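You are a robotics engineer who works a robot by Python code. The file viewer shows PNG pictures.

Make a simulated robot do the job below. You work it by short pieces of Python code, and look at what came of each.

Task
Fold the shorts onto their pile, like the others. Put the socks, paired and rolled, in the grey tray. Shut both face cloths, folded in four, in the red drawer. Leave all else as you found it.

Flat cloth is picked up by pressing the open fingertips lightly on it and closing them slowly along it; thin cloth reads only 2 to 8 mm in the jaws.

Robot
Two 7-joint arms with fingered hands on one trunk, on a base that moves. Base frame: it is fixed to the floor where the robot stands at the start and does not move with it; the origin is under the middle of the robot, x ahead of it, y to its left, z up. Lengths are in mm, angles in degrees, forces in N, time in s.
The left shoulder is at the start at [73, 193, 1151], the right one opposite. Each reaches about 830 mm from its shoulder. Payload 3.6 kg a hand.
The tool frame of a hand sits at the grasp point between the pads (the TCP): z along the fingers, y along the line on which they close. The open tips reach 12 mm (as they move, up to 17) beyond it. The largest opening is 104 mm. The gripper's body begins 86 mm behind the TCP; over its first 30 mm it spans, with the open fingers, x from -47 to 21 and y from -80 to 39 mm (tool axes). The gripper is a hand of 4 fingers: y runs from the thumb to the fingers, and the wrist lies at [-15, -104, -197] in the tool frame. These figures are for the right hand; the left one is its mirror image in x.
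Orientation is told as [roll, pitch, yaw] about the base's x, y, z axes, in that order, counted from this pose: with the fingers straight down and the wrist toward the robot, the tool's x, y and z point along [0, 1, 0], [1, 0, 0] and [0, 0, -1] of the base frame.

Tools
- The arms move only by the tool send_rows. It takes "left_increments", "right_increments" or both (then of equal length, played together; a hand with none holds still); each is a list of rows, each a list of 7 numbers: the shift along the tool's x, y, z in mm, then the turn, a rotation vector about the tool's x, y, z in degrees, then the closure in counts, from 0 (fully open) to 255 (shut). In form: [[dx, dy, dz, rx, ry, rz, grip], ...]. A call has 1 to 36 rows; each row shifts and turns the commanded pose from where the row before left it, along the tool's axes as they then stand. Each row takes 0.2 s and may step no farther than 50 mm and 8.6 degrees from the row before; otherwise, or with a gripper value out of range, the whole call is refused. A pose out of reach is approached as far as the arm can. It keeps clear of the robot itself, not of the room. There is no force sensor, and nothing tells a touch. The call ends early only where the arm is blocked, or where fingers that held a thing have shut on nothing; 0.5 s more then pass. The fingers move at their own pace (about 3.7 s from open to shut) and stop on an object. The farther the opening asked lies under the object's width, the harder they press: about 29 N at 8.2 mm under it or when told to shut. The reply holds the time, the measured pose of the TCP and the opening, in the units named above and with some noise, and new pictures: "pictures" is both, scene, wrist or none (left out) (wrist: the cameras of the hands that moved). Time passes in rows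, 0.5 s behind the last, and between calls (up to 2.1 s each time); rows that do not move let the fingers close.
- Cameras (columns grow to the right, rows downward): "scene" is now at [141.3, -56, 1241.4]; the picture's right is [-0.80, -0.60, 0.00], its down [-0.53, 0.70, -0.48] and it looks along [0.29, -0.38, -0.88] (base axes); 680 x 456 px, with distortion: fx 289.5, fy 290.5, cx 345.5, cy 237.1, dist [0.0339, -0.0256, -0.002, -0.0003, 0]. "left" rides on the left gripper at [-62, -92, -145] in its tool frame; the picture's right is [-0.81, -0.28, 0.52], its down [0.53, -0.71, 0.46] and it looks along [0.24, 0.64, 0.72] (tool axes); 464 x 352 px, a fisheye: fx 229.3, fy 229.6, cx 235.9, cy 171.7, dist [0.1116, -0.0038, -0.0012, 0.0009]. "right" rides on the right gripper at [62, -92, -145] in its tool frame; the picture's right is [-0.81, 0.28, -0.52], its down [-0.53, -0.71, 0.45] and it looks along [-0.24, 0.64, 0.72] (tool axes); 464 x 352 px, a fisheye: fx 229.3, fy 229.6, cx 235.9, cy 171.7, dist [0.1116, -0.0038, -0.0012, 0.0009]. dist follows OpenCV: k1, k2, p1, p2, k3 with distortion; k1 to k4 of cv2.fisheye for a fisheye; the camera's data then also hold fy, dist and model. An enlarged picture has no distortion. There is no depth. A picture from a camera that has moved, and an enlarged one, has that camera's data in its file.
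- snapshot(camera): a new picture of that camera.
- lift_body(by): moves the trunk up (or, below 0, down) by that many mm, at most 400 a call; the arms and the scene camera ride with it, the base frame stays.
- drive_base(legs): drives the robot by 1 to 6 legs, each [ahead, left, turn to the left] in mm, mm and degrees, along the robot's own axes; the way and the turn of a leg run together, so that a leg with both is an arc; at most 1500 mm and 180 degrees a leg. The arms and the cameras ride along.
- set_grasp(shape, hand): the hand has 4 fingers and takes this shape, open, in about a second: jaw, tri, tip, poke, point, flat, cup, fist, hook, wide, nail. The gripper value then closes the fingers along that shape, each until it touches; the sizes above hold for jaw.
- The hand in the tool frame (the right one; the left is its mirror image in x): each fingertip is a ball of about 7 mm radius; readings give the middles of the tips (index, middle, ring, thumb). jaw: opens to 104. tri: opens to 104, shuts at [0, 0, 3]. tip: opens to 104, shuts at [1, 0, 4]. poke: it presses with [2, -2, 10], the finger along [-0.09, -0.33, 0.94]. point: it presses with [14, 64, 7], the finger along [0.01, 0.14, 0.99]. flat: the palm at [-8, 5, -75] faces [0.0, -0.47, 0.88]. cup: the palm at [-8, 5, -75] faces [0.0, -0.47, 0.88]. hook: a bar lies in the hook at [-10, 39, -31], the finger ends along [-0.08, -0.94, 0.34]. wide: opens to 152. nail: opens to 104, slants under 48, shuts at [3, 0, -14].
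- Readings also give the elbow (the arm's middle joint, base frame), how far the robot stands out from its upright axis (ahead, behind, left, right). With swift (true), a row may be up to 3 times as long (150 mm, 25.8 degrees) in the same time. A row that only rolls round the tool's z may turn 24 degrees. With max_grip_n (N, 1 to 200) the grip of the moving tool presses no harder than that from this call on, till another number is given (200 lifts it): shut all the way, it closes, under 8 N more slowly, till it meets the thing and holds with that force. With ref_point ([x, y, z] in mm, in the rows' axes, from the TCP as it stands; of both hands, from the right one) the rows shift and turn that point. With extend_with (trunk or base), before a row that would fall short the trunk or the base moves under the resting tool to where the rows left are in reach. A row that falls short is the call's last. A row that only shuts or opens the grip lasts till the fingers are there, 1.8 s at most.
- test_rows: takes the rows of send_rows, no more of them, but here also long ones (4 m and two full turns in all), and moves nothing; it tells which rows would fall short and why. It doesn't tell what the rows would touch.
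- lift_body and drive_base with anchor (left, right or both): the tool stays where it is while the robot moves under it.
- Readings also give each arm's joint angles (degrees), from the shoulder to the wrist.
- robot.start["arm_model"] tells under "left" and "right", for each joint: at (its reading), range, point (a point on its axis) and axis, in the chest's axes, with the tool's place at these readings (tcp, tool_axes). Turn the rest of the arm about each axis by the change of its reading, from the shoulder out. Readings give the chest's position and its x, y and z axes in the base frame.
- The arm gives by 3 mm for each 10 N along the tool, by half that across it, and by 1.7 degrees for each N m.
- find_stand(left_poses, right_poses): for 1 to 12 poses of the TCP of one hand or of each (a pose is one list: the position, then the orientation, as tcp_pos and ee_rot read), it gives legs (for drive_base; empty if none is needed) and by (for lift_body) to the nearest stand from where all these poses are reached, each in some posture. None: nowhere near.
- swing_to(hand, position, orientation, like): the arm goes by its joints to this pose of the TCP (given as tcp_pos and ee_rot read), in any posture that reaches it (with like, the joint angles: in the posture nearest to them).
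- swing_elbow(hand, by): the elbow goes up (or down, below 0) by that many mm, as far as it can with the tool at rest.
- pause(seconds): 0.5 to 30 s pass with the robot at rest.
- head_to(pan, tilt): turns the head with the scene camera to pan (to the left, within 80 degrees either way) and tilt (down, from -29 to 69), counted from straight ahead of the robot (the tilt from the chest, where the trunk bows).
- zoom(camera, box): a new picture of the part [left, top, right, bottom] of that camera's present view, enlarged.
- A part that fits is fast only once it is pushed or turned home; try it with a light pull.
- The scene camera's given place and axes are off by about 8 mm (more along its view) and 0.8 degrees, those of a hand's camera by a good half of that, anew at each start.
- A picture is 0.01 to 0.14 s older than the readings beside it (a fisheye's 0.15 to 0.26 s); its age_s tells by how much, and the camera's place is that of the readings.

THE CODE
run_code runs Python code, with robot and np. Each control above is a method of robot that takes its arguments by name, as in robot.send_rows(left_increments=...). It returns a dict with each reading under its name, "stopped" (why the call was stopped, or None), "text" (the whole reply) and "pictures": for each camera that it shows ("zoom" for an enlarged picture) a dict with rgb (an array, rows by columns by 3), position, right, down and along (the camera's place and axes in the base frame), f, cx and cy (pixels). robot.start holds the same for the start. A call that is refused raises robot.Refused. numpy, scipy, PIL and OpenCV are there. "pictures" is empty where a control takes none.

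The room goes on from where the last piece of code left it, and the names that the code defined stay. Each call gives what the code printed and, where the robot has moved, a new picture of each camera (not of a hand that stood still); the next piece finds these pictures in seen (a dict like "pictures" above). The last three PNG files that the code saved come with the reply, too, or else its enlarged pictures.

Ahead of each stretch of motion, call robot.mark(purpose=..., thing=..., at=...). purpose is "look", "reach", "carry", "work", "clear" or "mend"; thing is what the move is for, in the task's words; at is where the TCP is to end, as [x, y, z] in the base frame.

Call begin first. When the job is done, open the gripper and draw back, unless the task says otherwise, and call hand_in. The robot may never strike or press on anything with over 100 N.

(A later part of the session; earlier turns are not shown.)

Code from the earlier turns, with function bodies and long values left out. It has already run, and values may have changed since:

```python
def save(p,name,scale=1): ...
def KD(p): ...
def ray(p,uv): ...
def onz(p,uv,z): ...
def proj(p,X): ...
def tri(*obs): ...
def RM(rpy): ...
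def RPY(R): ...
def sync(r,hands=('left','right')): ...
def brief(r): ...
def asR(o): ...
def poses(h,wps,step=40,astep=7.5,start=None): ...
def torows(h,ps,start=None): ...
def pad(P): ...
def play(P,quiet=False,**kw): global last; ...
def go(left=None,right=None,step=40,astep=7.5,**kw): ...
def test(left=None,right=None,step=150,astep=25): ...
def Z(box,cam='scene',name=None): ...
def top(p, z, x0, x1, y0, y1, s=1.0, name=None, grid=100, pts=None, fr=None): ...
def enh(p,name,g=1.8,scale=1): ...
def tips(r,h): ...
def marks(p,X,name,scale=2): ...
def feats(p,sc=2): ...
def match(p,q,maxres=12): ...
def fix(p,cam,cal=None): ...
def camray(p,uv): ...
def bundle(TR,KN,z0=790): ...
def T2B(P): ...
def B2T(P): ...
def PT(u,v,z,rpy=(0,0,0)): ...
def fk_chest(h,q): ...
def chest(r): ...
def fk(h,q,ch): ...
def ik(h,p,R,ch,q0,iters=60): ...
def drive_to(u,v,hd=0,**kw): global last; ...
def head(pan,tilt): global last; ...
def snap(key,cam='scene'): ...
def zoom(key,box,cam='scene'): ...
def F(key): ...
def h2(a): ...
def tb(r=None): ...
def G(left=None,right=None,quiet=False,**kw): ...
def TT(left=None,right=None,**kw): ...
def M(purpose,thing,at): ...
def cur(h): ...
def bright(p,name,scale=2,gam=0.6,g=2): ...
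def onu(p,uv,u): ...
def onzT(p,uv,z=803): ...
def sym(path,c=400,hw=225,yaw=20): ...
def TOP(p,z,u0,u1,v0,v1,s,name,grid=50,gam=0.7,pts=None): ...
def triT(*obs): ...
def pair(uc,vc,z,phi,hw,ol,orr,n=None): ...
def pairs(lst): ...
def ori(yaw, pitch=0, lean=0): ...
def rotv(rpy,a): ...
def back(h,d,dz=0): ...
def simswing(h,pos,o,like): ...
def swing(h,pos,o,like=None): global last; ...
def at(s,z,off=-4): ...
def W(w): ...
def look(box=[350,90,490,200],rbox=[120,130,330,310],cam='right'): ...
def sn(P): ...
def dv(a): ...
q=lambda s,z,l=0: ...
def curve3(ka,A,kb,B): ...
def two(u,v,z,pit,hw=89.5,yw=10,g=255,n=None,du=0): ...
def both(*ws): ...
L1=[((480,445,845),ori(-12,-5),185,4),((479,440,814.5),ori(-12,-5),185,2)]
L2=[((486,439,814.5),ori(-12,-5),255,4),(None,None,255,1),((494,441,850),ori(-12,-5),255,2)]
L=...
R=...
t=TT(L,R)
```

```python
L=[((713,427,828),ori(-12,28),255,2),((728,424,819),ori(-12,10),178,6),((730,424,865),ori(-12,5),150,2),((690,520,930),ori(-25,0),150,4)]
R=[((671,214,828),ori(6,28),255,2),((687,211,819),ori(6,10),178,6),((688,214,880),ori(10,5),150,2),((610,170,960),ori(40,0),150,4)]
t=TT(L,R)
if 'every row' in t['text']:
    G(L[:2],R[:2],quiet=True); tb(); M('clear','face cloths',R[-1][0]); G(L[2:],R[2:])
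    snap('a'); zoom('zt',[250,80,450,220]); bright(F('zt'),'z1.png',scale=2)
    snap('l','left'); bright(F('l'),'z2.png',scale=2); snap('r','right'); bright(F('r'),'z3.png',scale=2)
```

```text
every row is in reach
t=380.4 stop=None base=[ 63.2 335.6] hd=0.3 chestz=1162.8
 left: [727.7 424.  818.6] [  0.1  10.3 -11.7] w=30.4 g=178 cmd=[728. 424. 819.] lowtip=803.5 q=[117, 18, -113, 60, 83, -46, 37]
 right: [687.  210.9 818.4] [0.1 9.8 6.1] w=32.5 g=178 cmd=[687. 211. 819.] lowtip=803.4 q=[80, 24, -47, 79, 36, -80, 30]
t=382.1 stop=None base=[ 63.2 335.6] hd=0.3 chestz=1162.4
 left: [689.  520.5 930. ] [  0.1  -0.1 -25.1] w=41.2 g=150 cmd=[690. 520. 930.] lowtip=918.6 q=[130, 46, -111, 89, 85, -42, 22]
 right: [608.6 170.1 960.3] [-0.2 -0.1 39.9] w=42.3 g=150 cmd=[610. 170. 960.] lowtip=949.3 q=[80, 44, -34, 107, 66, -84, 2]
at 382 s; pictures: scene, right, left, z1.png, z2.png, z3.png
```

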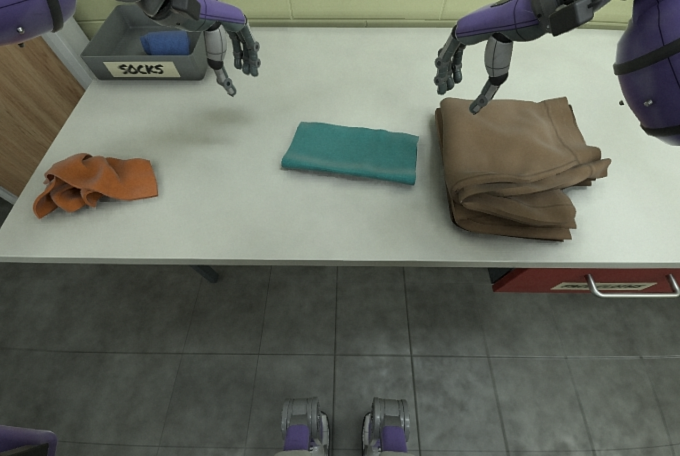

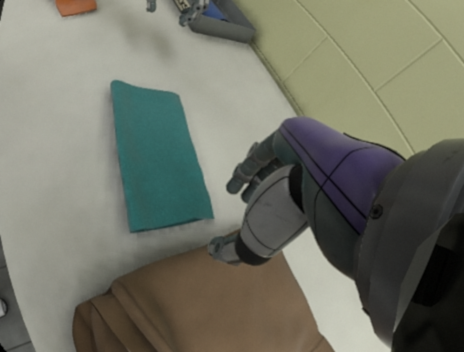

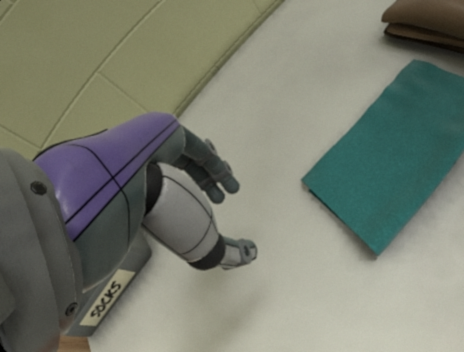

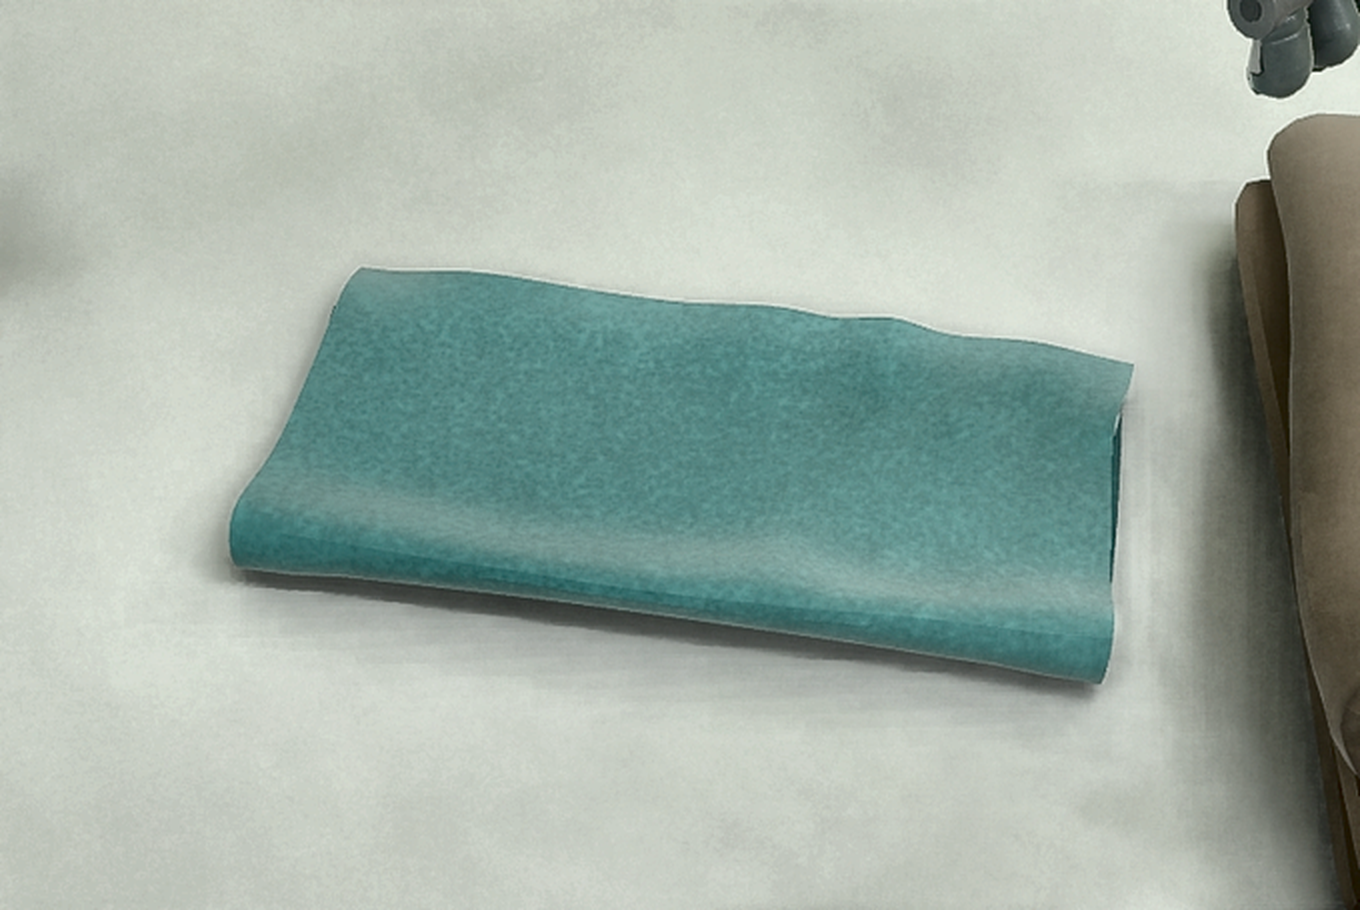

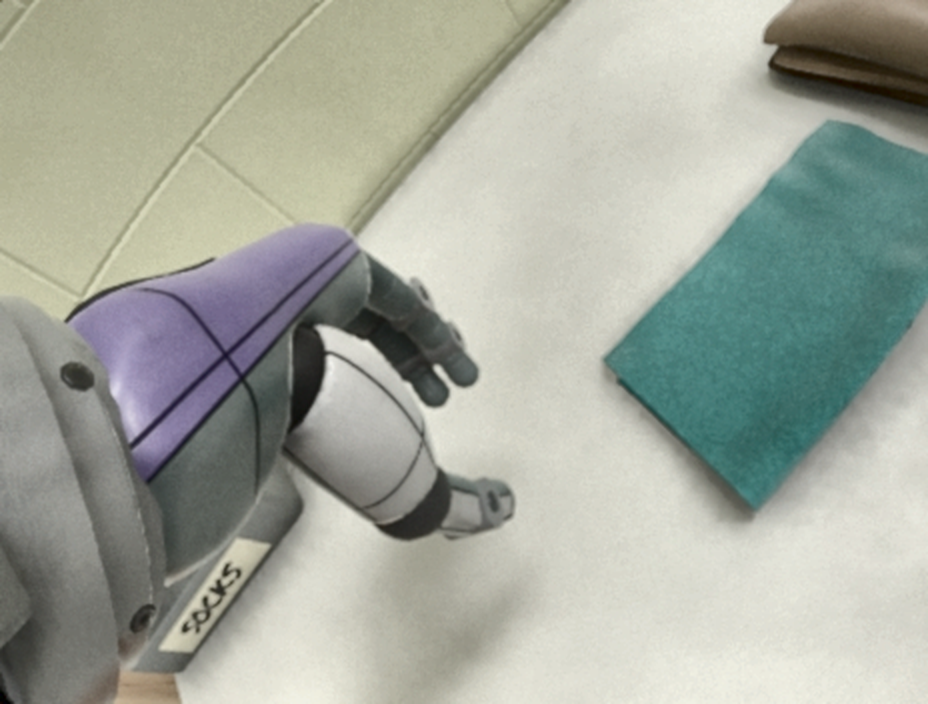

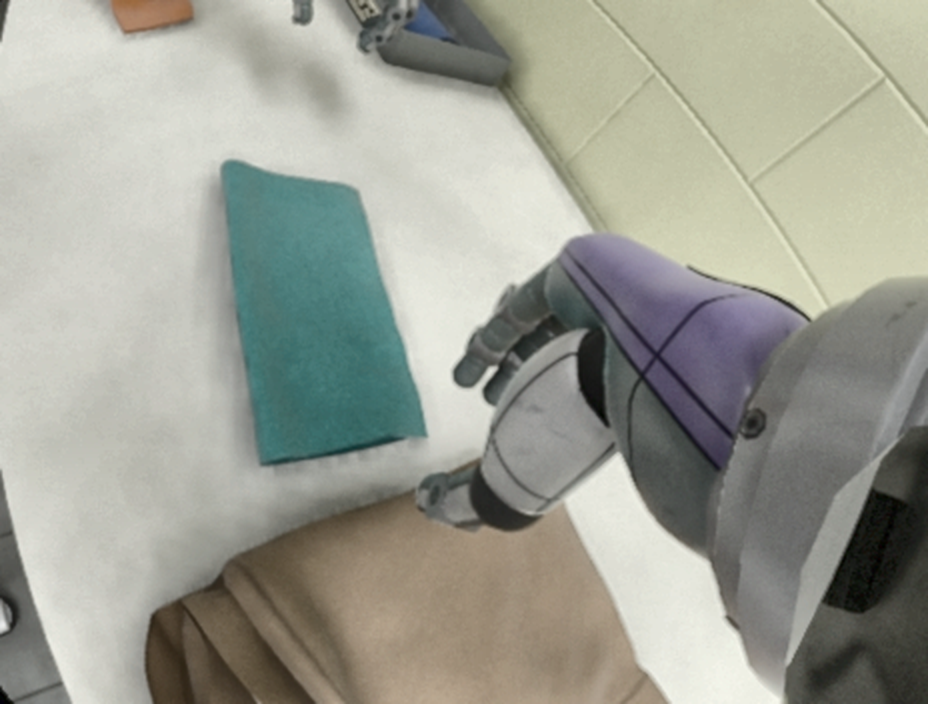

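```python
zoom('zl',[285,160,400,270],'left'); bright(F('zl'),'z1.png',scale=2)
zoom('zr',[115,180,230,250],'right'); bright(F('zr'),'z2.png',scale=2)
for n,obs in dict(FL=[('zt',(361,268)),('l',(603,359)),('r',(357,188))],FR=[('zt',(1134,365)),('l',(829,120)),('r',(426,436))],NL=[('zt',(236,565)),('l',(756,512))],NR=[('zt',(1100,683)),('r',(261,464))]).items():
    print(n,end=' '); triT(*[(k,h2(uv)) for k,uv in obs])
```

```text
FL [727.9 439.7 809. ] [2.7, 1.8, 1.5]
FR [680.3 191.8 813.4] [2.5, 1.8, 1.2]
NL [601.4 466.9 807.3] [3.2, 3.2]
NR [559.4 212.9 812.6] [2.0, 2.0]
at 382 s; pictures: z1.png, z2.png
```

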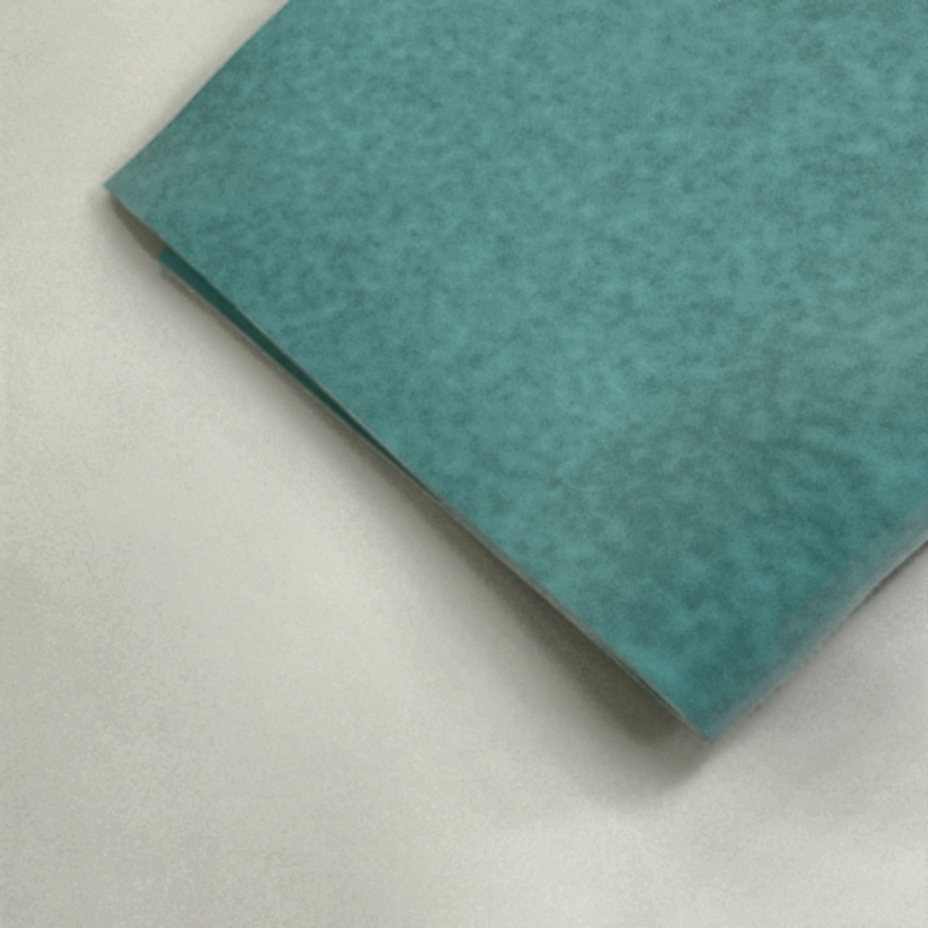

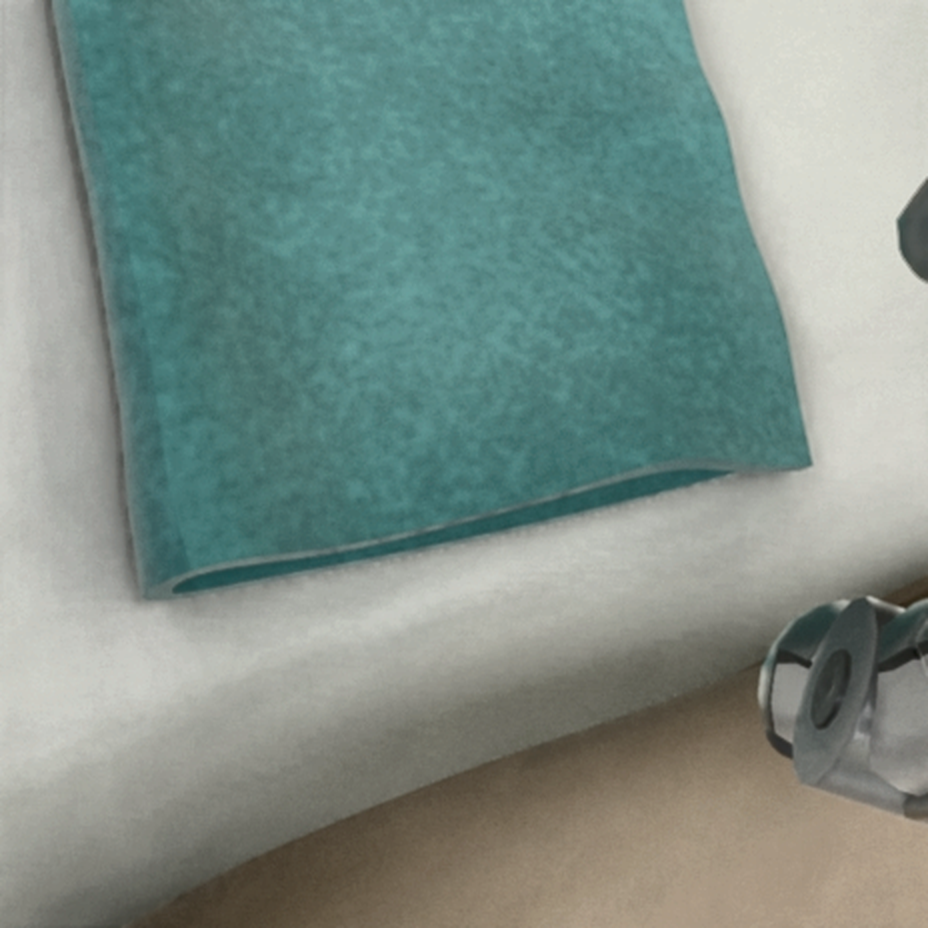

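```python
E=np.array([662,454.]); a=79
R1=[((640,380,900),ori(70,4),170,6),((*(E-6*dv(a)),845),ori(a,6),170,3),((*(E-6*dv(a)),814.2),ori(a,6),170,2)]
R2=[((*(E-19*dv(a)),814.2),ori(a,8),255,6),(None,None,255,1)]
R3=[((*(E-12*dv(a)),845),ori(a,10),255,2)]
L1=[((690,620,960),ori(-20,0),150,6)]
t=TT(right=R1+R2+R3+[((*(E+35*dv(a)),845),ori(a,10),255,2)])
if 'every row' in t['text']:
    M('reach','face cloths',R1[-1][0]); G(L1,R1,quiet=True); tb()
    M('work','face cloths',(630,270,835)); G(right=R2,quiet=True); tb(); G(right=R3)
    snap('a'); zoom('zt',[230,80,430,220]); bright(F('zt'),'z1.png',scale=2)
    zoom('zr',[100,130,340,330],'right'); bright(F('zr'),'z2.png',scale=2)
    zoom('zl',[300,100,464,260],'left'); bright(F('zl'),'z3.png',scale=2)
```

```text
right hand would fall short: row 22 (row 22: joint 2 at its end (1 is at the shoulder); short by 8.0 mm and 0.0 degrees; the last pose is in reach with the trunk moved by -50.0 mm; with extend_with the robot looks for a place from which the rows are in reach)
at 382 s; pictures: scene
```

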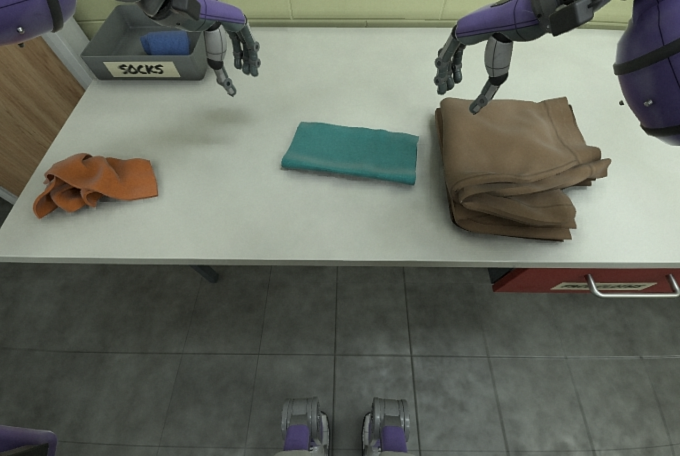

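```python
R3=[((*(E-10*dv(a)),842),ori(a,3),255,2)]
t=TT(right=R1+R2+R3+[((*(E+35*dv(a)+[-8,0]),850),ori(a,-6),255,2)])
if 'every row' in t['text']:
    M('reach','face cloths',R1[-1][0]); G(L1,R1,quiet=True); tb()
    M('work','face cloths',(630,270,835)); G(right=R2,quiet=True); tb(); G(right=R3)
    snap('a'); zoom('zt',[230,80,430,220]); bright(F('zt'),'z1.png',scale=2)
    zoom('zr',[100,130,340,330],'right'); bright(F('zr'),'z2.png',scale=2)
    zoom('zl',[300,60,464,220],'left'); bright(F('zl'),'z3.png',scale=2)
```

```text
every row is in reach
t=384.6 stop=None base=[ 63.2 335.6] hd=0.3 chestz=1163.0
 left: [689.2 619.9 959.4] [ -0.   -0.1 -20. ] w=40.9 g=150 cmd=[690. 620. 960.] lowtip=947.9 q=[132, 56, -109, 85, 92, -46, 9]
 right: [660.4 448.  815.2] [ 0.   6.1 79. ] w=33.6 g=170 cmd=[660.9 448.1 814.2] lowtip=801.5 q=[97, -4, -67, 40, 78, -64, -43]
t=386.4 stop=None base=[ 63.3 335.6] hd=0.3 chestz=1162.8
 left: [689.1 619.7 959.4] [  0.   -0.2 -20. ] w=40.9 g=150 cmd=[690. 620. 960.] lowtip=948.0 q=[132, 56, -109, 85, 92, -46, 9]
 right: [658.  435.3 815.3] [-0.2  7.8 79. ] w=0.0 g=255 cmd=[658.4 435.3 814.2] lowtip=802.9 q=[100, -1, -75, 44, 84, -63, -41]
t=387.3 stop=None base=[ 63.2 335.6] hd=0.3 chestz=1162.8
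 left: [689.4 619.8 959.3] [ -0.   -0.1 -20. ] w=40.9 g=150 cmd=[690. 620. 960.] lowtip=947.8 q=[132, 56, -109, 85, 92, -46, 9]
 right: [659.9 443.3 841.8] [-0.1  3.1 79. ] w=0.0 g=255 cmd=[660.1 444.2 842. ] lowtip=829.8 q=[100, 2, -72, 49, 85, -62, -40]
at 387 s; pictures: scene, right, left, z1.png, z2.png, z3.png
```

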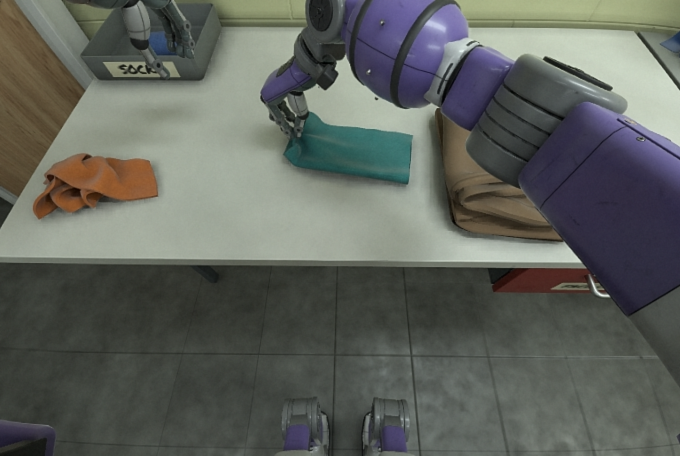

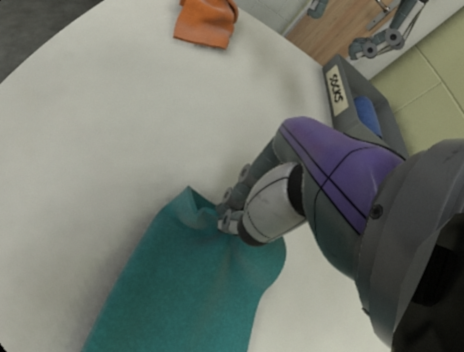

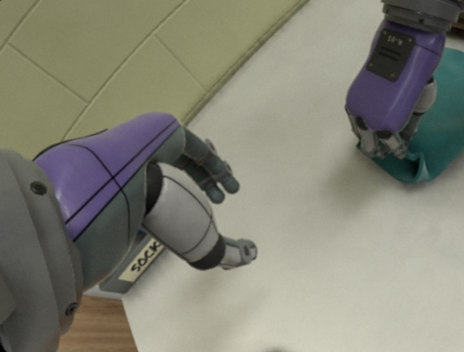

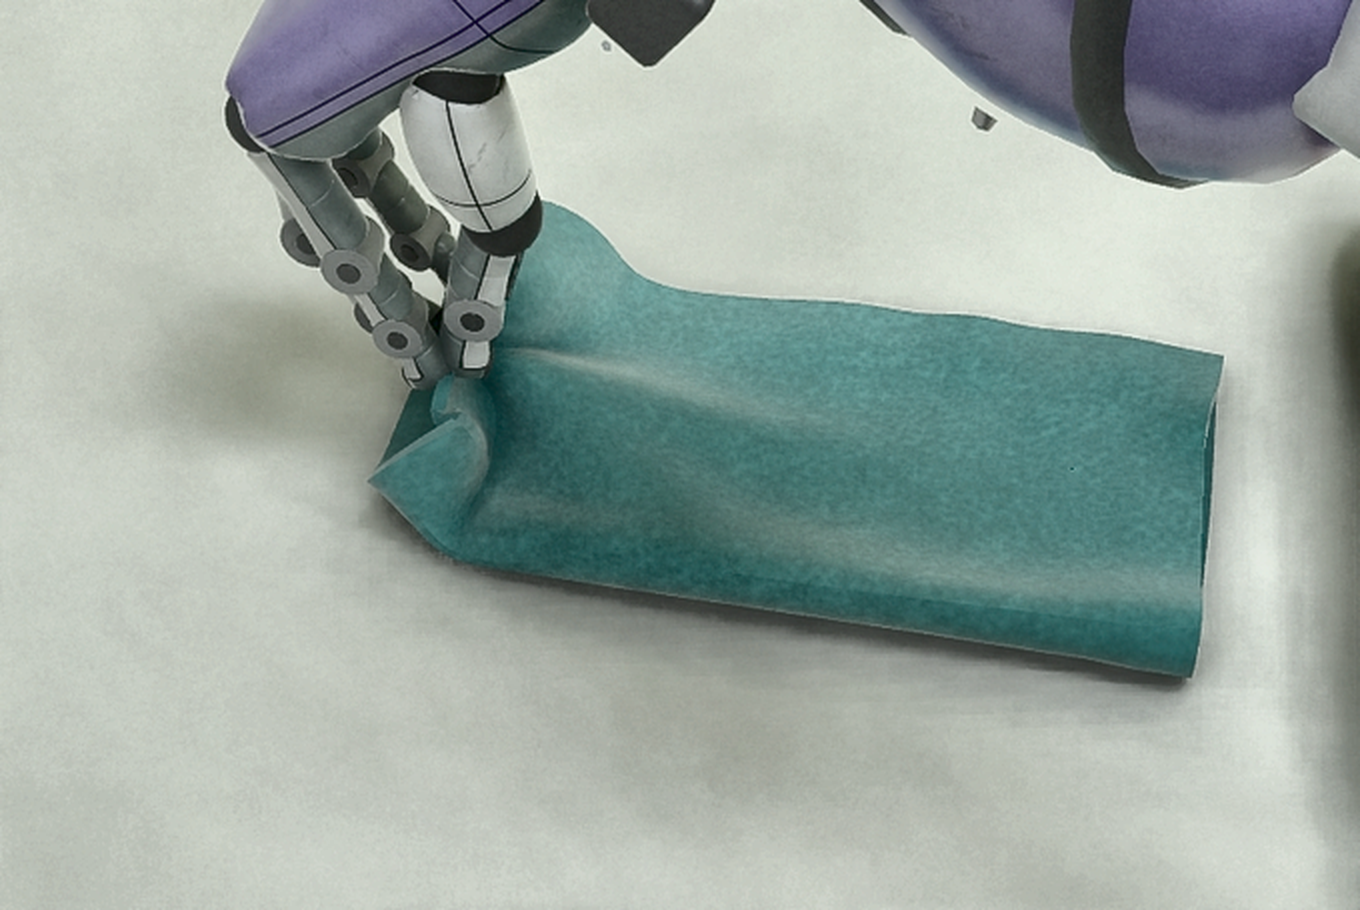

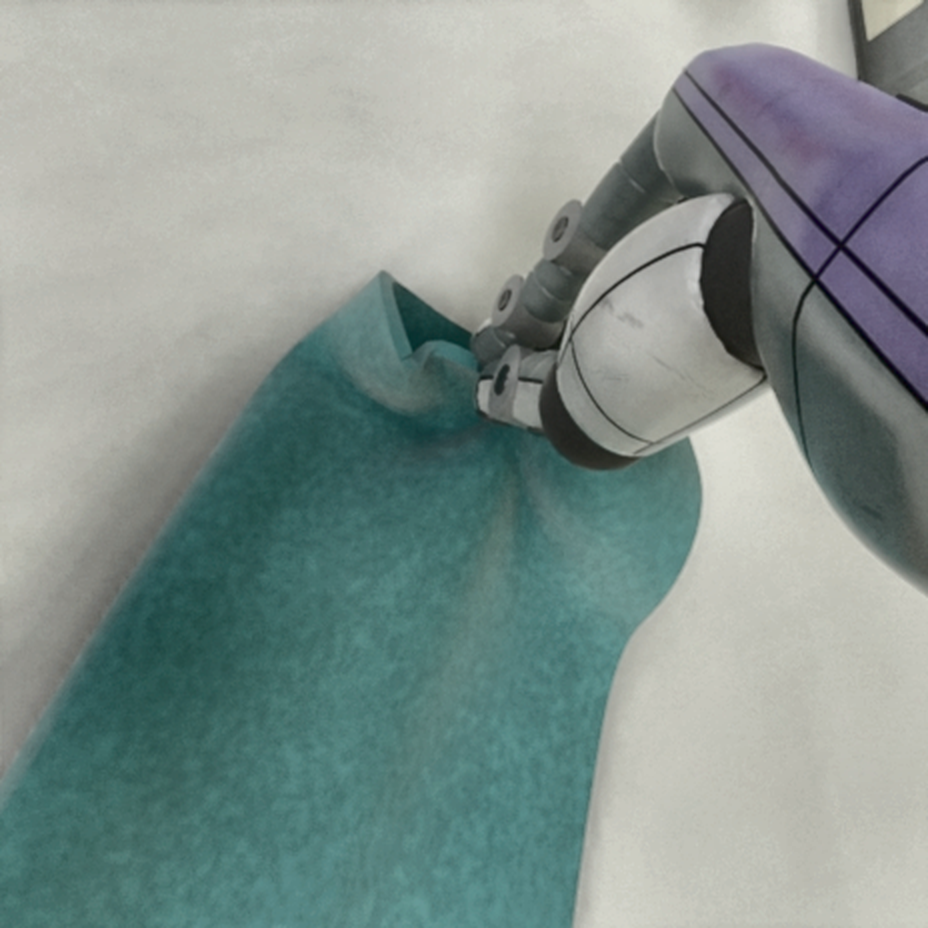

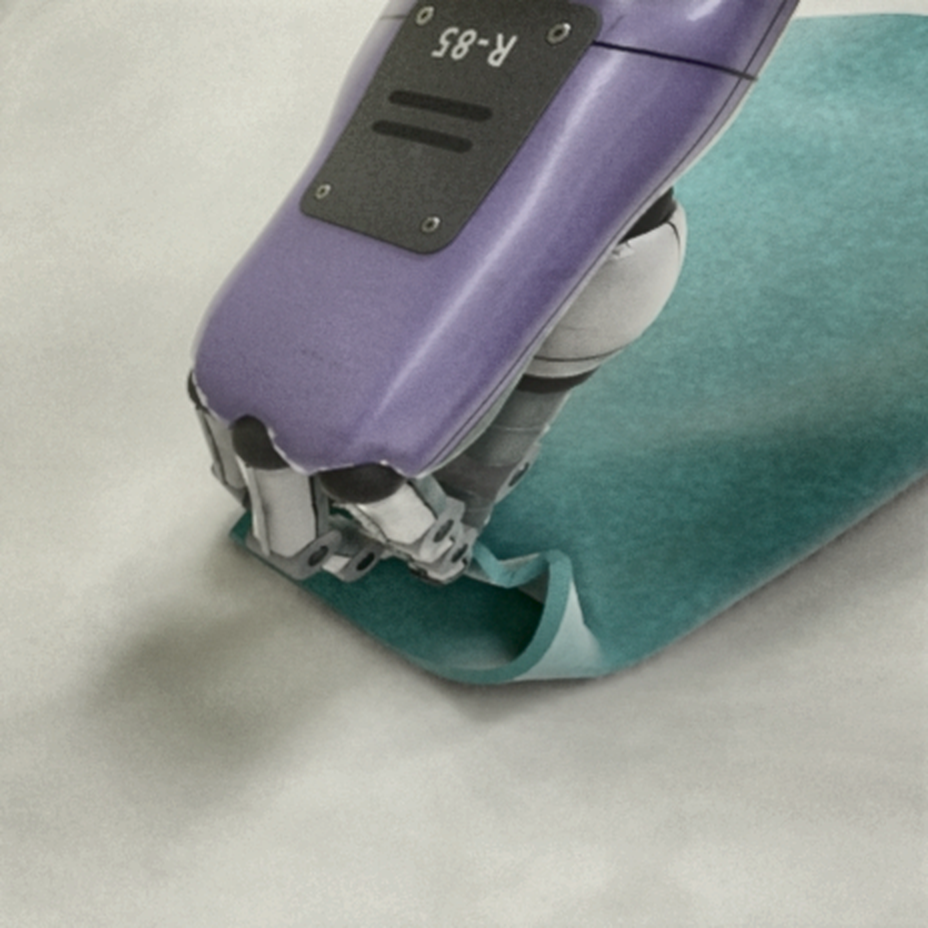

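```python
C=triT(('zt',h2((370,482))),('zr',h2((384,270))))
print(onzT(F('zl'),h2((230,535)),805).round(), onzT(F('zl'),h2((400,650)),807).round())
curve3('zr',[(384,270),(345,305),(300,342),(270,378),(230,435)],'zt',[(370,482),(410,520),(455,558),(520,570),(700,595)])
curve3('zr',[(392,300),(405,350),(440,345)],'zt',[(370,482),(420,445),(462,418),(440,412),(437,385),(447,378)])
curve3('zl',[(480,682),(440,672),(400,650),(350,615)],'zt',[(370,482),(395,435),(415,392)])
print(onzT(F('zt'),h2((1223,356)),812).round(),onzT(F('zt'),h2((1190,677)),812).round())
```

```text
[619.7 462.3 825.6] [0.8, 0.8]
[720. 451. 805.] [652. 464. 807.]
(384, 270) [619.9 462.9 826. ] 1.6
(345, 305) [614.4 453.2 818.6] 0.1
(300, 342) [607.6 442.3 811.9] 0.0
(270, 378) [604.1 432.2 808.6] 0.0
(230, 435) [599.9 416.2 809.6] 0.6
(392, 300) [623.6 454.5 828.4] 0.1
(405, 350) [625.  435.2 846.7] 0.0
(440, 345) [629.6 435.2 855.7] 0.0
(480, 682) [629.7 465.6 813.5] 0.8
(440, 672) [639.9 465.6 807.9] 0.2
(400, 650) [652.5 463.5 805.2] 0.1
(350, 615) [670.6 459.5 804.3] 0.1
[688. 201. 812.] [561. 223. 812.]
at 387 s; pictures: none, as the robot has not moved
```

```python
E=np.array([656,463.]); a=79
R1=[((*(E-14*dv(a)+[3,0]),826),ori(a,4),255,1),((*(E-21*dv(a)),828),ori(a,4),134,7),((*(E-22*dv(a)),814),ori(a,4.5),134,2)]
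R2=[((*(E-41*dv(a)),813.7),ori(a,6),255,9),(None,None,255,1)]
R3=[((*(E-34*dv(a)),848),ori(a,3),255,2)]
t=TT(right=R1+R2+R3)
if 'every row' in t['text']:
    M('mend','face cloths',R1[-1][0]); G(right=R1,quiet=True); tb()
    G(right=R2,quiet=True); tb(); M('work','face cloths',(630,270,835)); G(right=R3)
    snap('a'); zoom('zt',[230,80,430,220]); bright(F('zt'),'z1.png',scale=2)
    zoom('zr',[100,130,340,330],'right'); bright(F('zr'),'z2.png',scale=2)
    zoom('zl',[300,60,464,220],'left'); bright(F('zl'),'z3.png',scale=2)
```

```text
every row is in reach
t=389.6 stop=None base=[ 63.2 335.6] hd=0.3 chestz=1162.9
 left: [689.1 619.8 959.5] [  0.   -0.2 -20. ] w=40.9 g=150 cmd=[690. 620. 960.] lowtip=948.1 q=[132, 56, -109, 85, 92, -46, 9]
 right: [651.8 441.6 815.6] [ 0.1  4.5 79. ] w=49.6 g=134 cmd=[651.8 441.4 814. ] lowtip=801.5 q=[98, 1, -73, 49, 83, -61, -39]
t=392.1 stop=None base=[ 63.2 335.6] hd=0.3 chestz=1162.8
 left: [689.1 619.7 959.4] [ -0.   -0.1 -20. ] w=40.9 g=150 cmd=[690. 620. 960.] lowtip=947.9 q=[132, 56, -109, 85, 92, -46, 9]
 right: [647.7 423.4 815.8] [-0.3  6.  79.1] w=2.9 g=255 cmd=[648.2 422.8 813.7] lowtip=804.0 q=[98, 4, -74, 54, 82, -62, -37]
t=393.1 stop=None base=[ 63.2 335.6] hd=0.3 chestz=1163.4
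 left: [689.4 619.9 959.2] [  0.   -0.1 -19.9] w=40.9 g=150 cmd=[690. 620. 960.] lowtip=947.7 q=[132, 56, -109, 85, 92, -46, 9]
 right: [649.2 429.1 847.7] [-0.1  3.1 79. ] w=0.0 g=255 cmd=[649.5 429.6 848. ] lowtip=835.8 q=[100, 6, -73, 57, 85, -62, -35]
at 393 s; pictures: scene, right, z1.png, z2.png, z3.png
```

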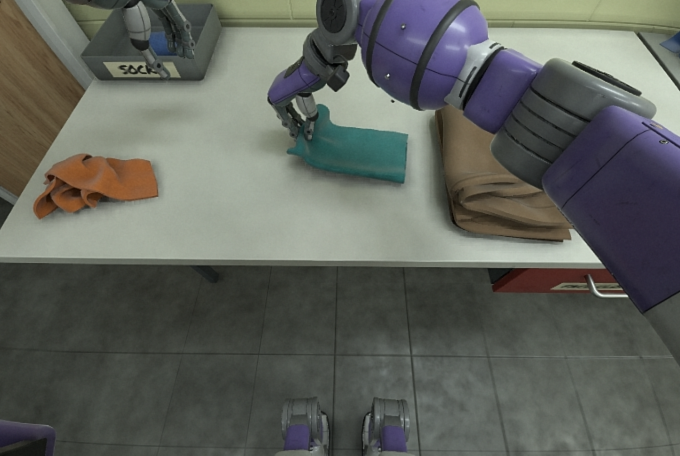

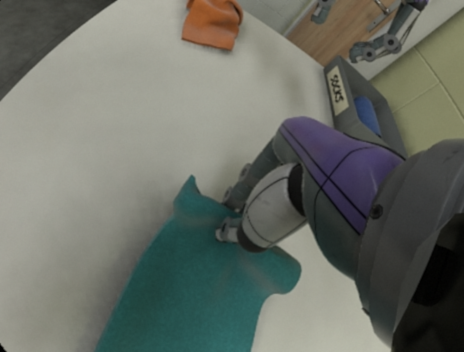

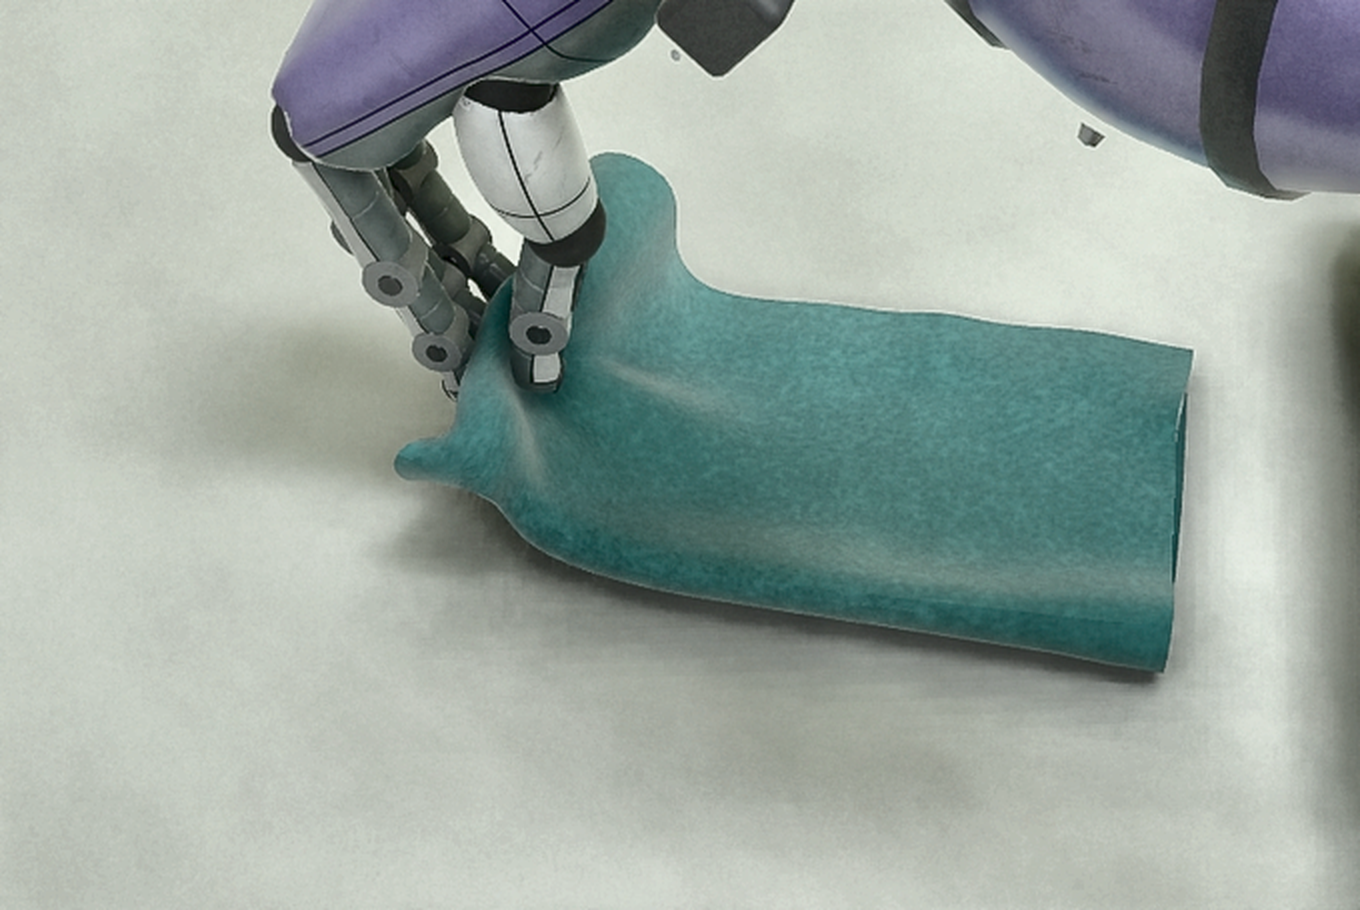

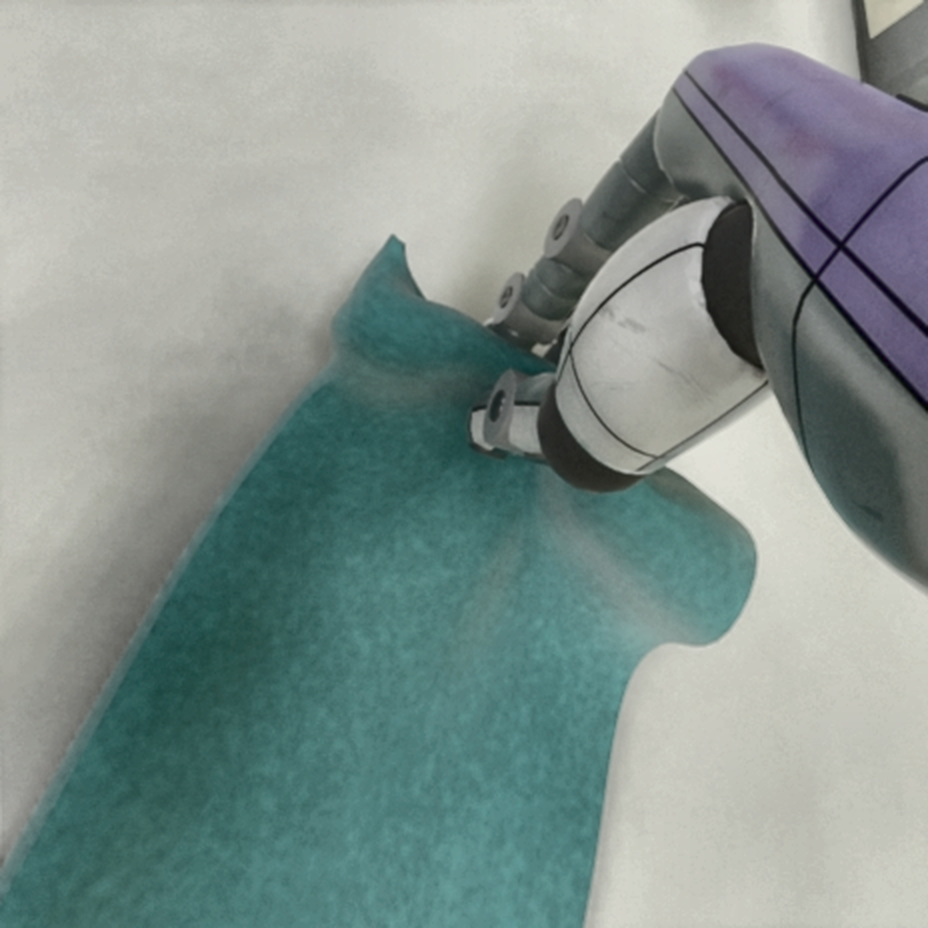

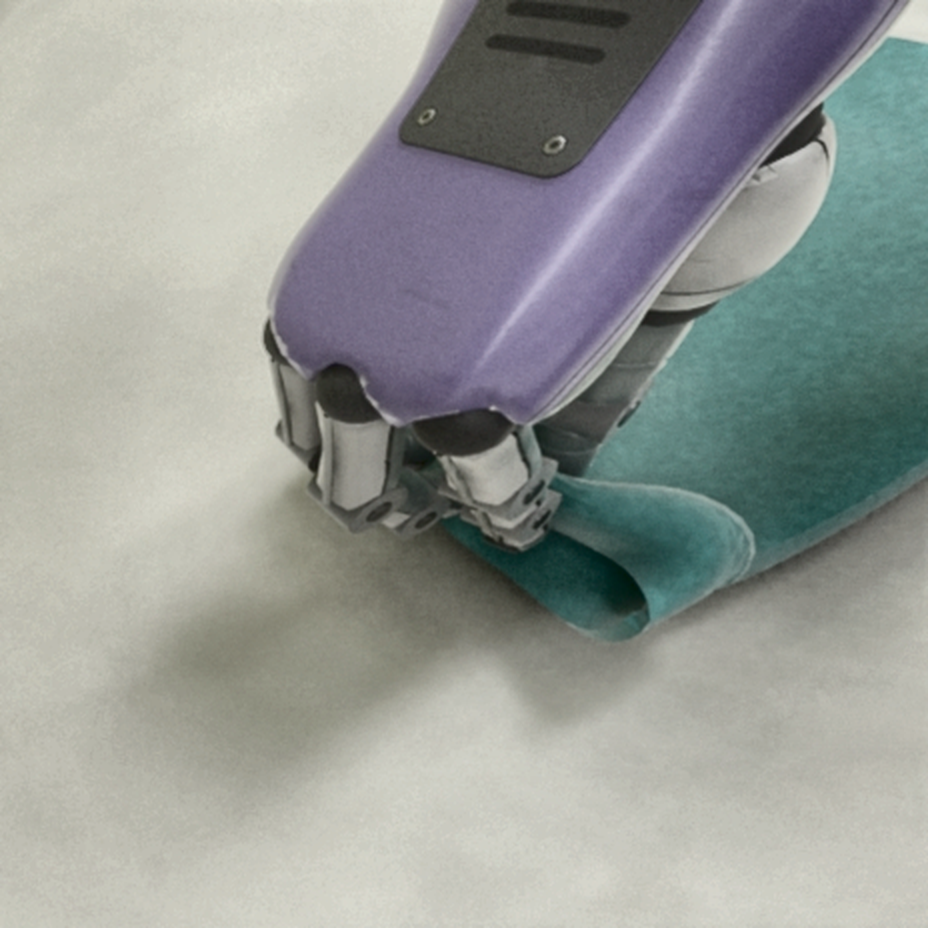

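```python
FRc=onzT(F('zt'),h2((1193,350)),812); NRc=onzT(F('zt'),h2((1163,670)),812); print(FRc,NRc)
Er=(FRc[:2]+NRc[:2])/2; print(Er, Er+206*dv(80))
a=80
R=[((*(Er+178*dv(a)),880),ori(a,-3),255,2),((*(Er+130*dv(a)),892),ori(a,-10),255,3),((*(Er+82*dv(a)),872),ori(a,-17),255,3),((*(Er+50*dv(a)),838),ori(a,-22),255,3)]
t=TT(right=R)
if 'every row' in t['text']:
    M('work','face cloths',R[-1][0]); G(right=R)
    snap('a'); zoom('zt',[270,80,470,220]); bright(F('zt'),'z1.png',scale=2)
    zoom('zr',[100,130,340,330],'right'); bright(F('zr'),'z2.png',scale=2)
```

```text
[690.7 210.5 812. ] [563.3 230.2 812. ]
[627.  220.4] [662.8 423.2]
every row is in reach
t=395.9 stop=None base=[ 63.2 335.6] hd=0.3 chestz=1163.6
 left: [689.3 619.9 959.3] [ -0.   -0.1 -20. ] w=40.9 g=150 cmd=[690. 620. 960.] lowtip=947.8 q=[132, 56, -109, 85, 92, -46, 9]
 right: [635.7 268.9 838.3] [ -0.1 -22.   80.3] w=0.0 g=255 cmd=[635.7 269.6 838. ] lowtip=823.1 q=[79, 34, -52, 73, 108, -59, -68]
at 396 s; pictures: scene, right, z1.png, z2.png
```

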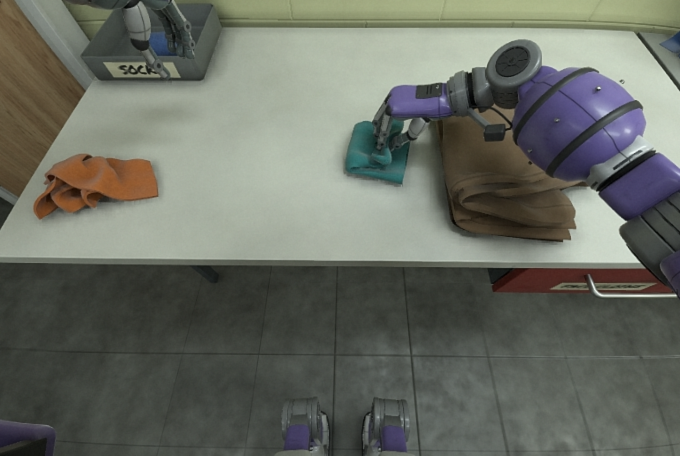

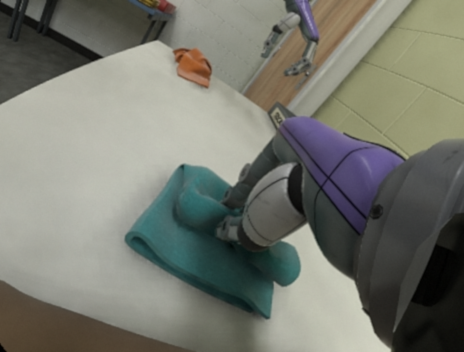

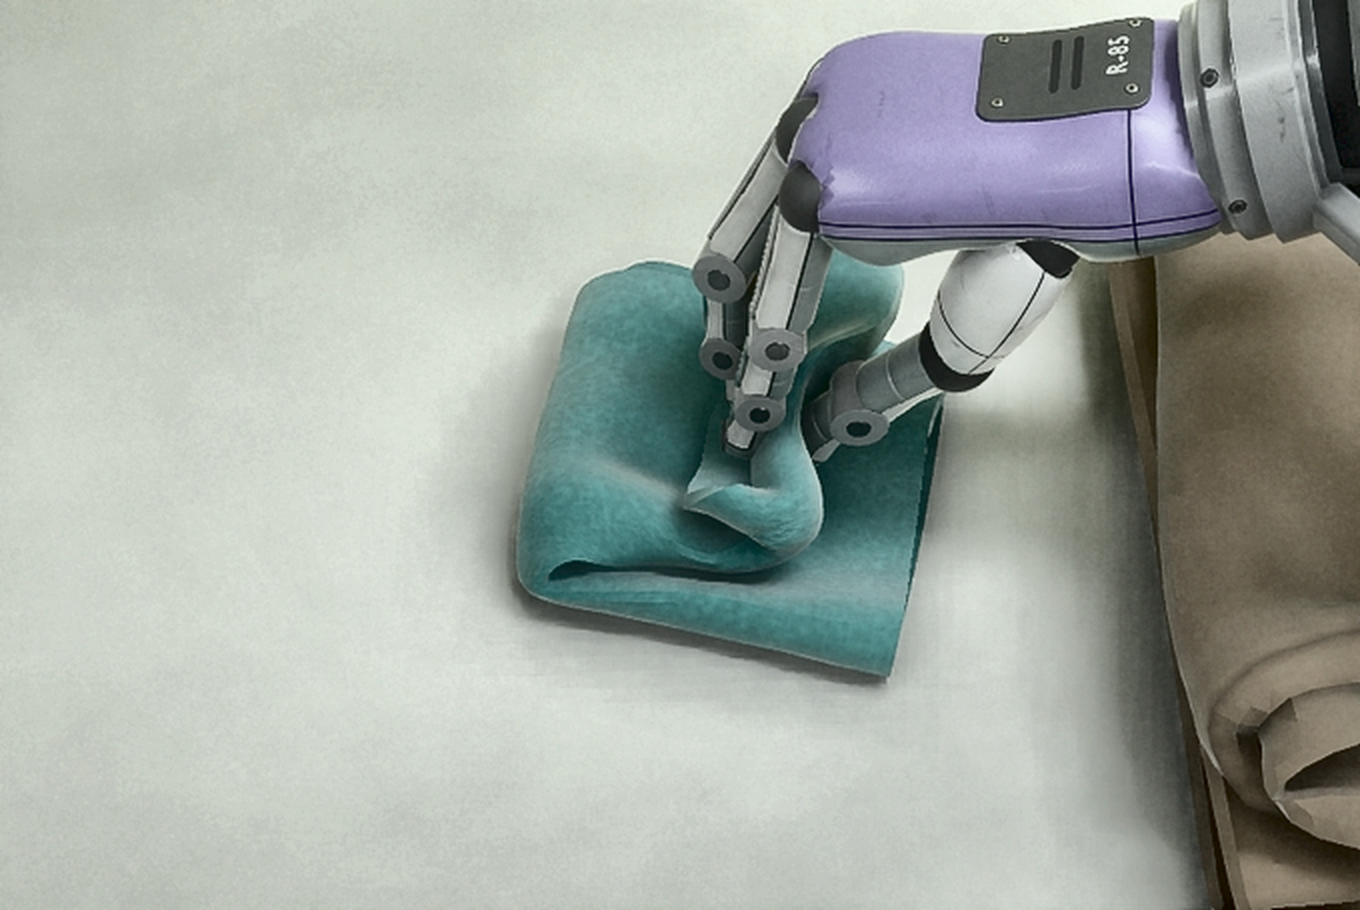

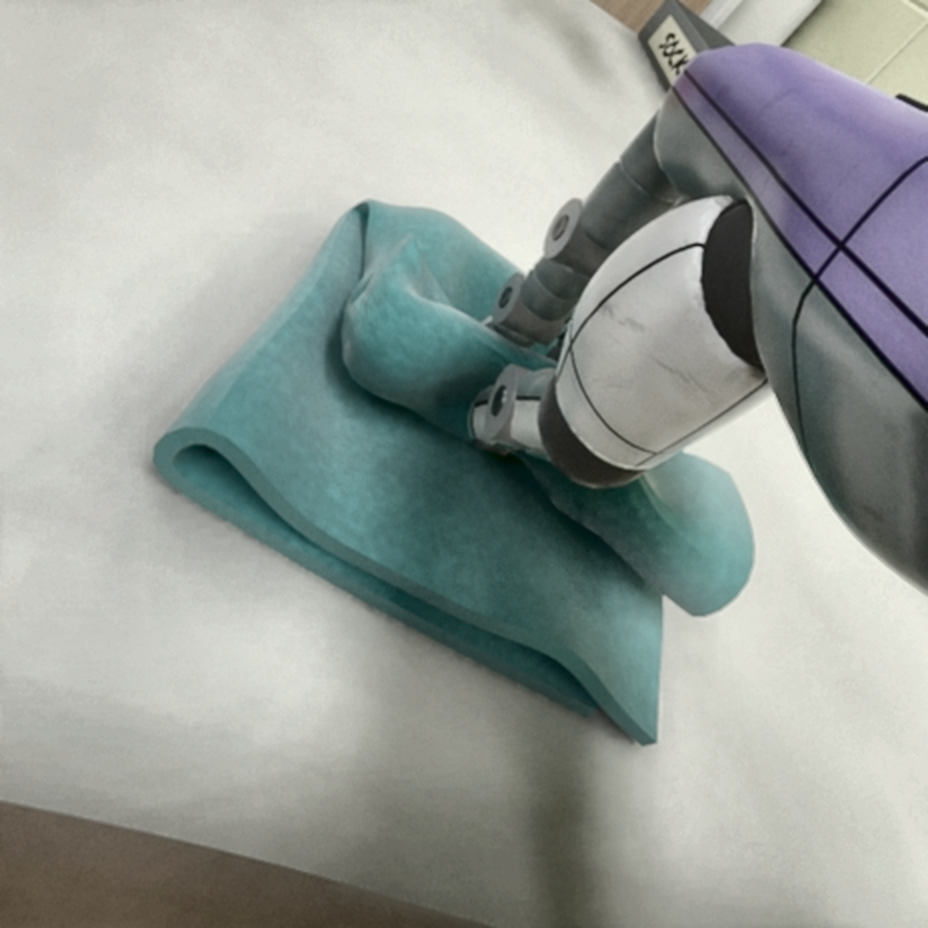

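```python
print(onzT(F('zt'),h2((520,560)),818).round(), onzT(F('zt'),h2((575,290)),822).round(), onzT(F('zt'),h2((888,676)),812).round())
p0=np.array([627,269.])
R=[((*p0,839),ori(80,-20),255,2),((*(p0-4*dv(80)),852),ori(80,-10),140,6),((*(p0+10*dv(80)),900),ori(80,-5),140,3)]
t=TT(right=R)
if 'every row' in t['text']:
    G(right=R)
    snap('a'); zoom('zt',[270,80,470,220]); bright(F('zt'),'z1.png',scale=2)
    zoom('zr',[80,150,320,350],'right'); bright(F('zr'),'z2.png',scale=2)
```

```text
[598. 340. 818.] [705. 324. 822.] [561. 234. 812.]
every row is in reach
t=398.6 stop=None base=[ 63.2 335.6] hd=0.3 chestz=1163.5
 left: [689.3 619.8 959.2] [ -0.   -0.1 -20. ] w=40.9 g=150 cmd=[690. 620. 960.] lowtip=947.7 q=[132, 56, -109, 85, 92, -46, 9]
 right: [628.1 277.8 900.6] [ 0.  -4.8 80. ] w=47.3 g=140 cmd=[628.7 278.8 900. ] lowtip=888.3 q=[94, 34, -62, 82, 95, -67, -42]
at 399 s; pictures: scene, right, z1.png, z2.png
```

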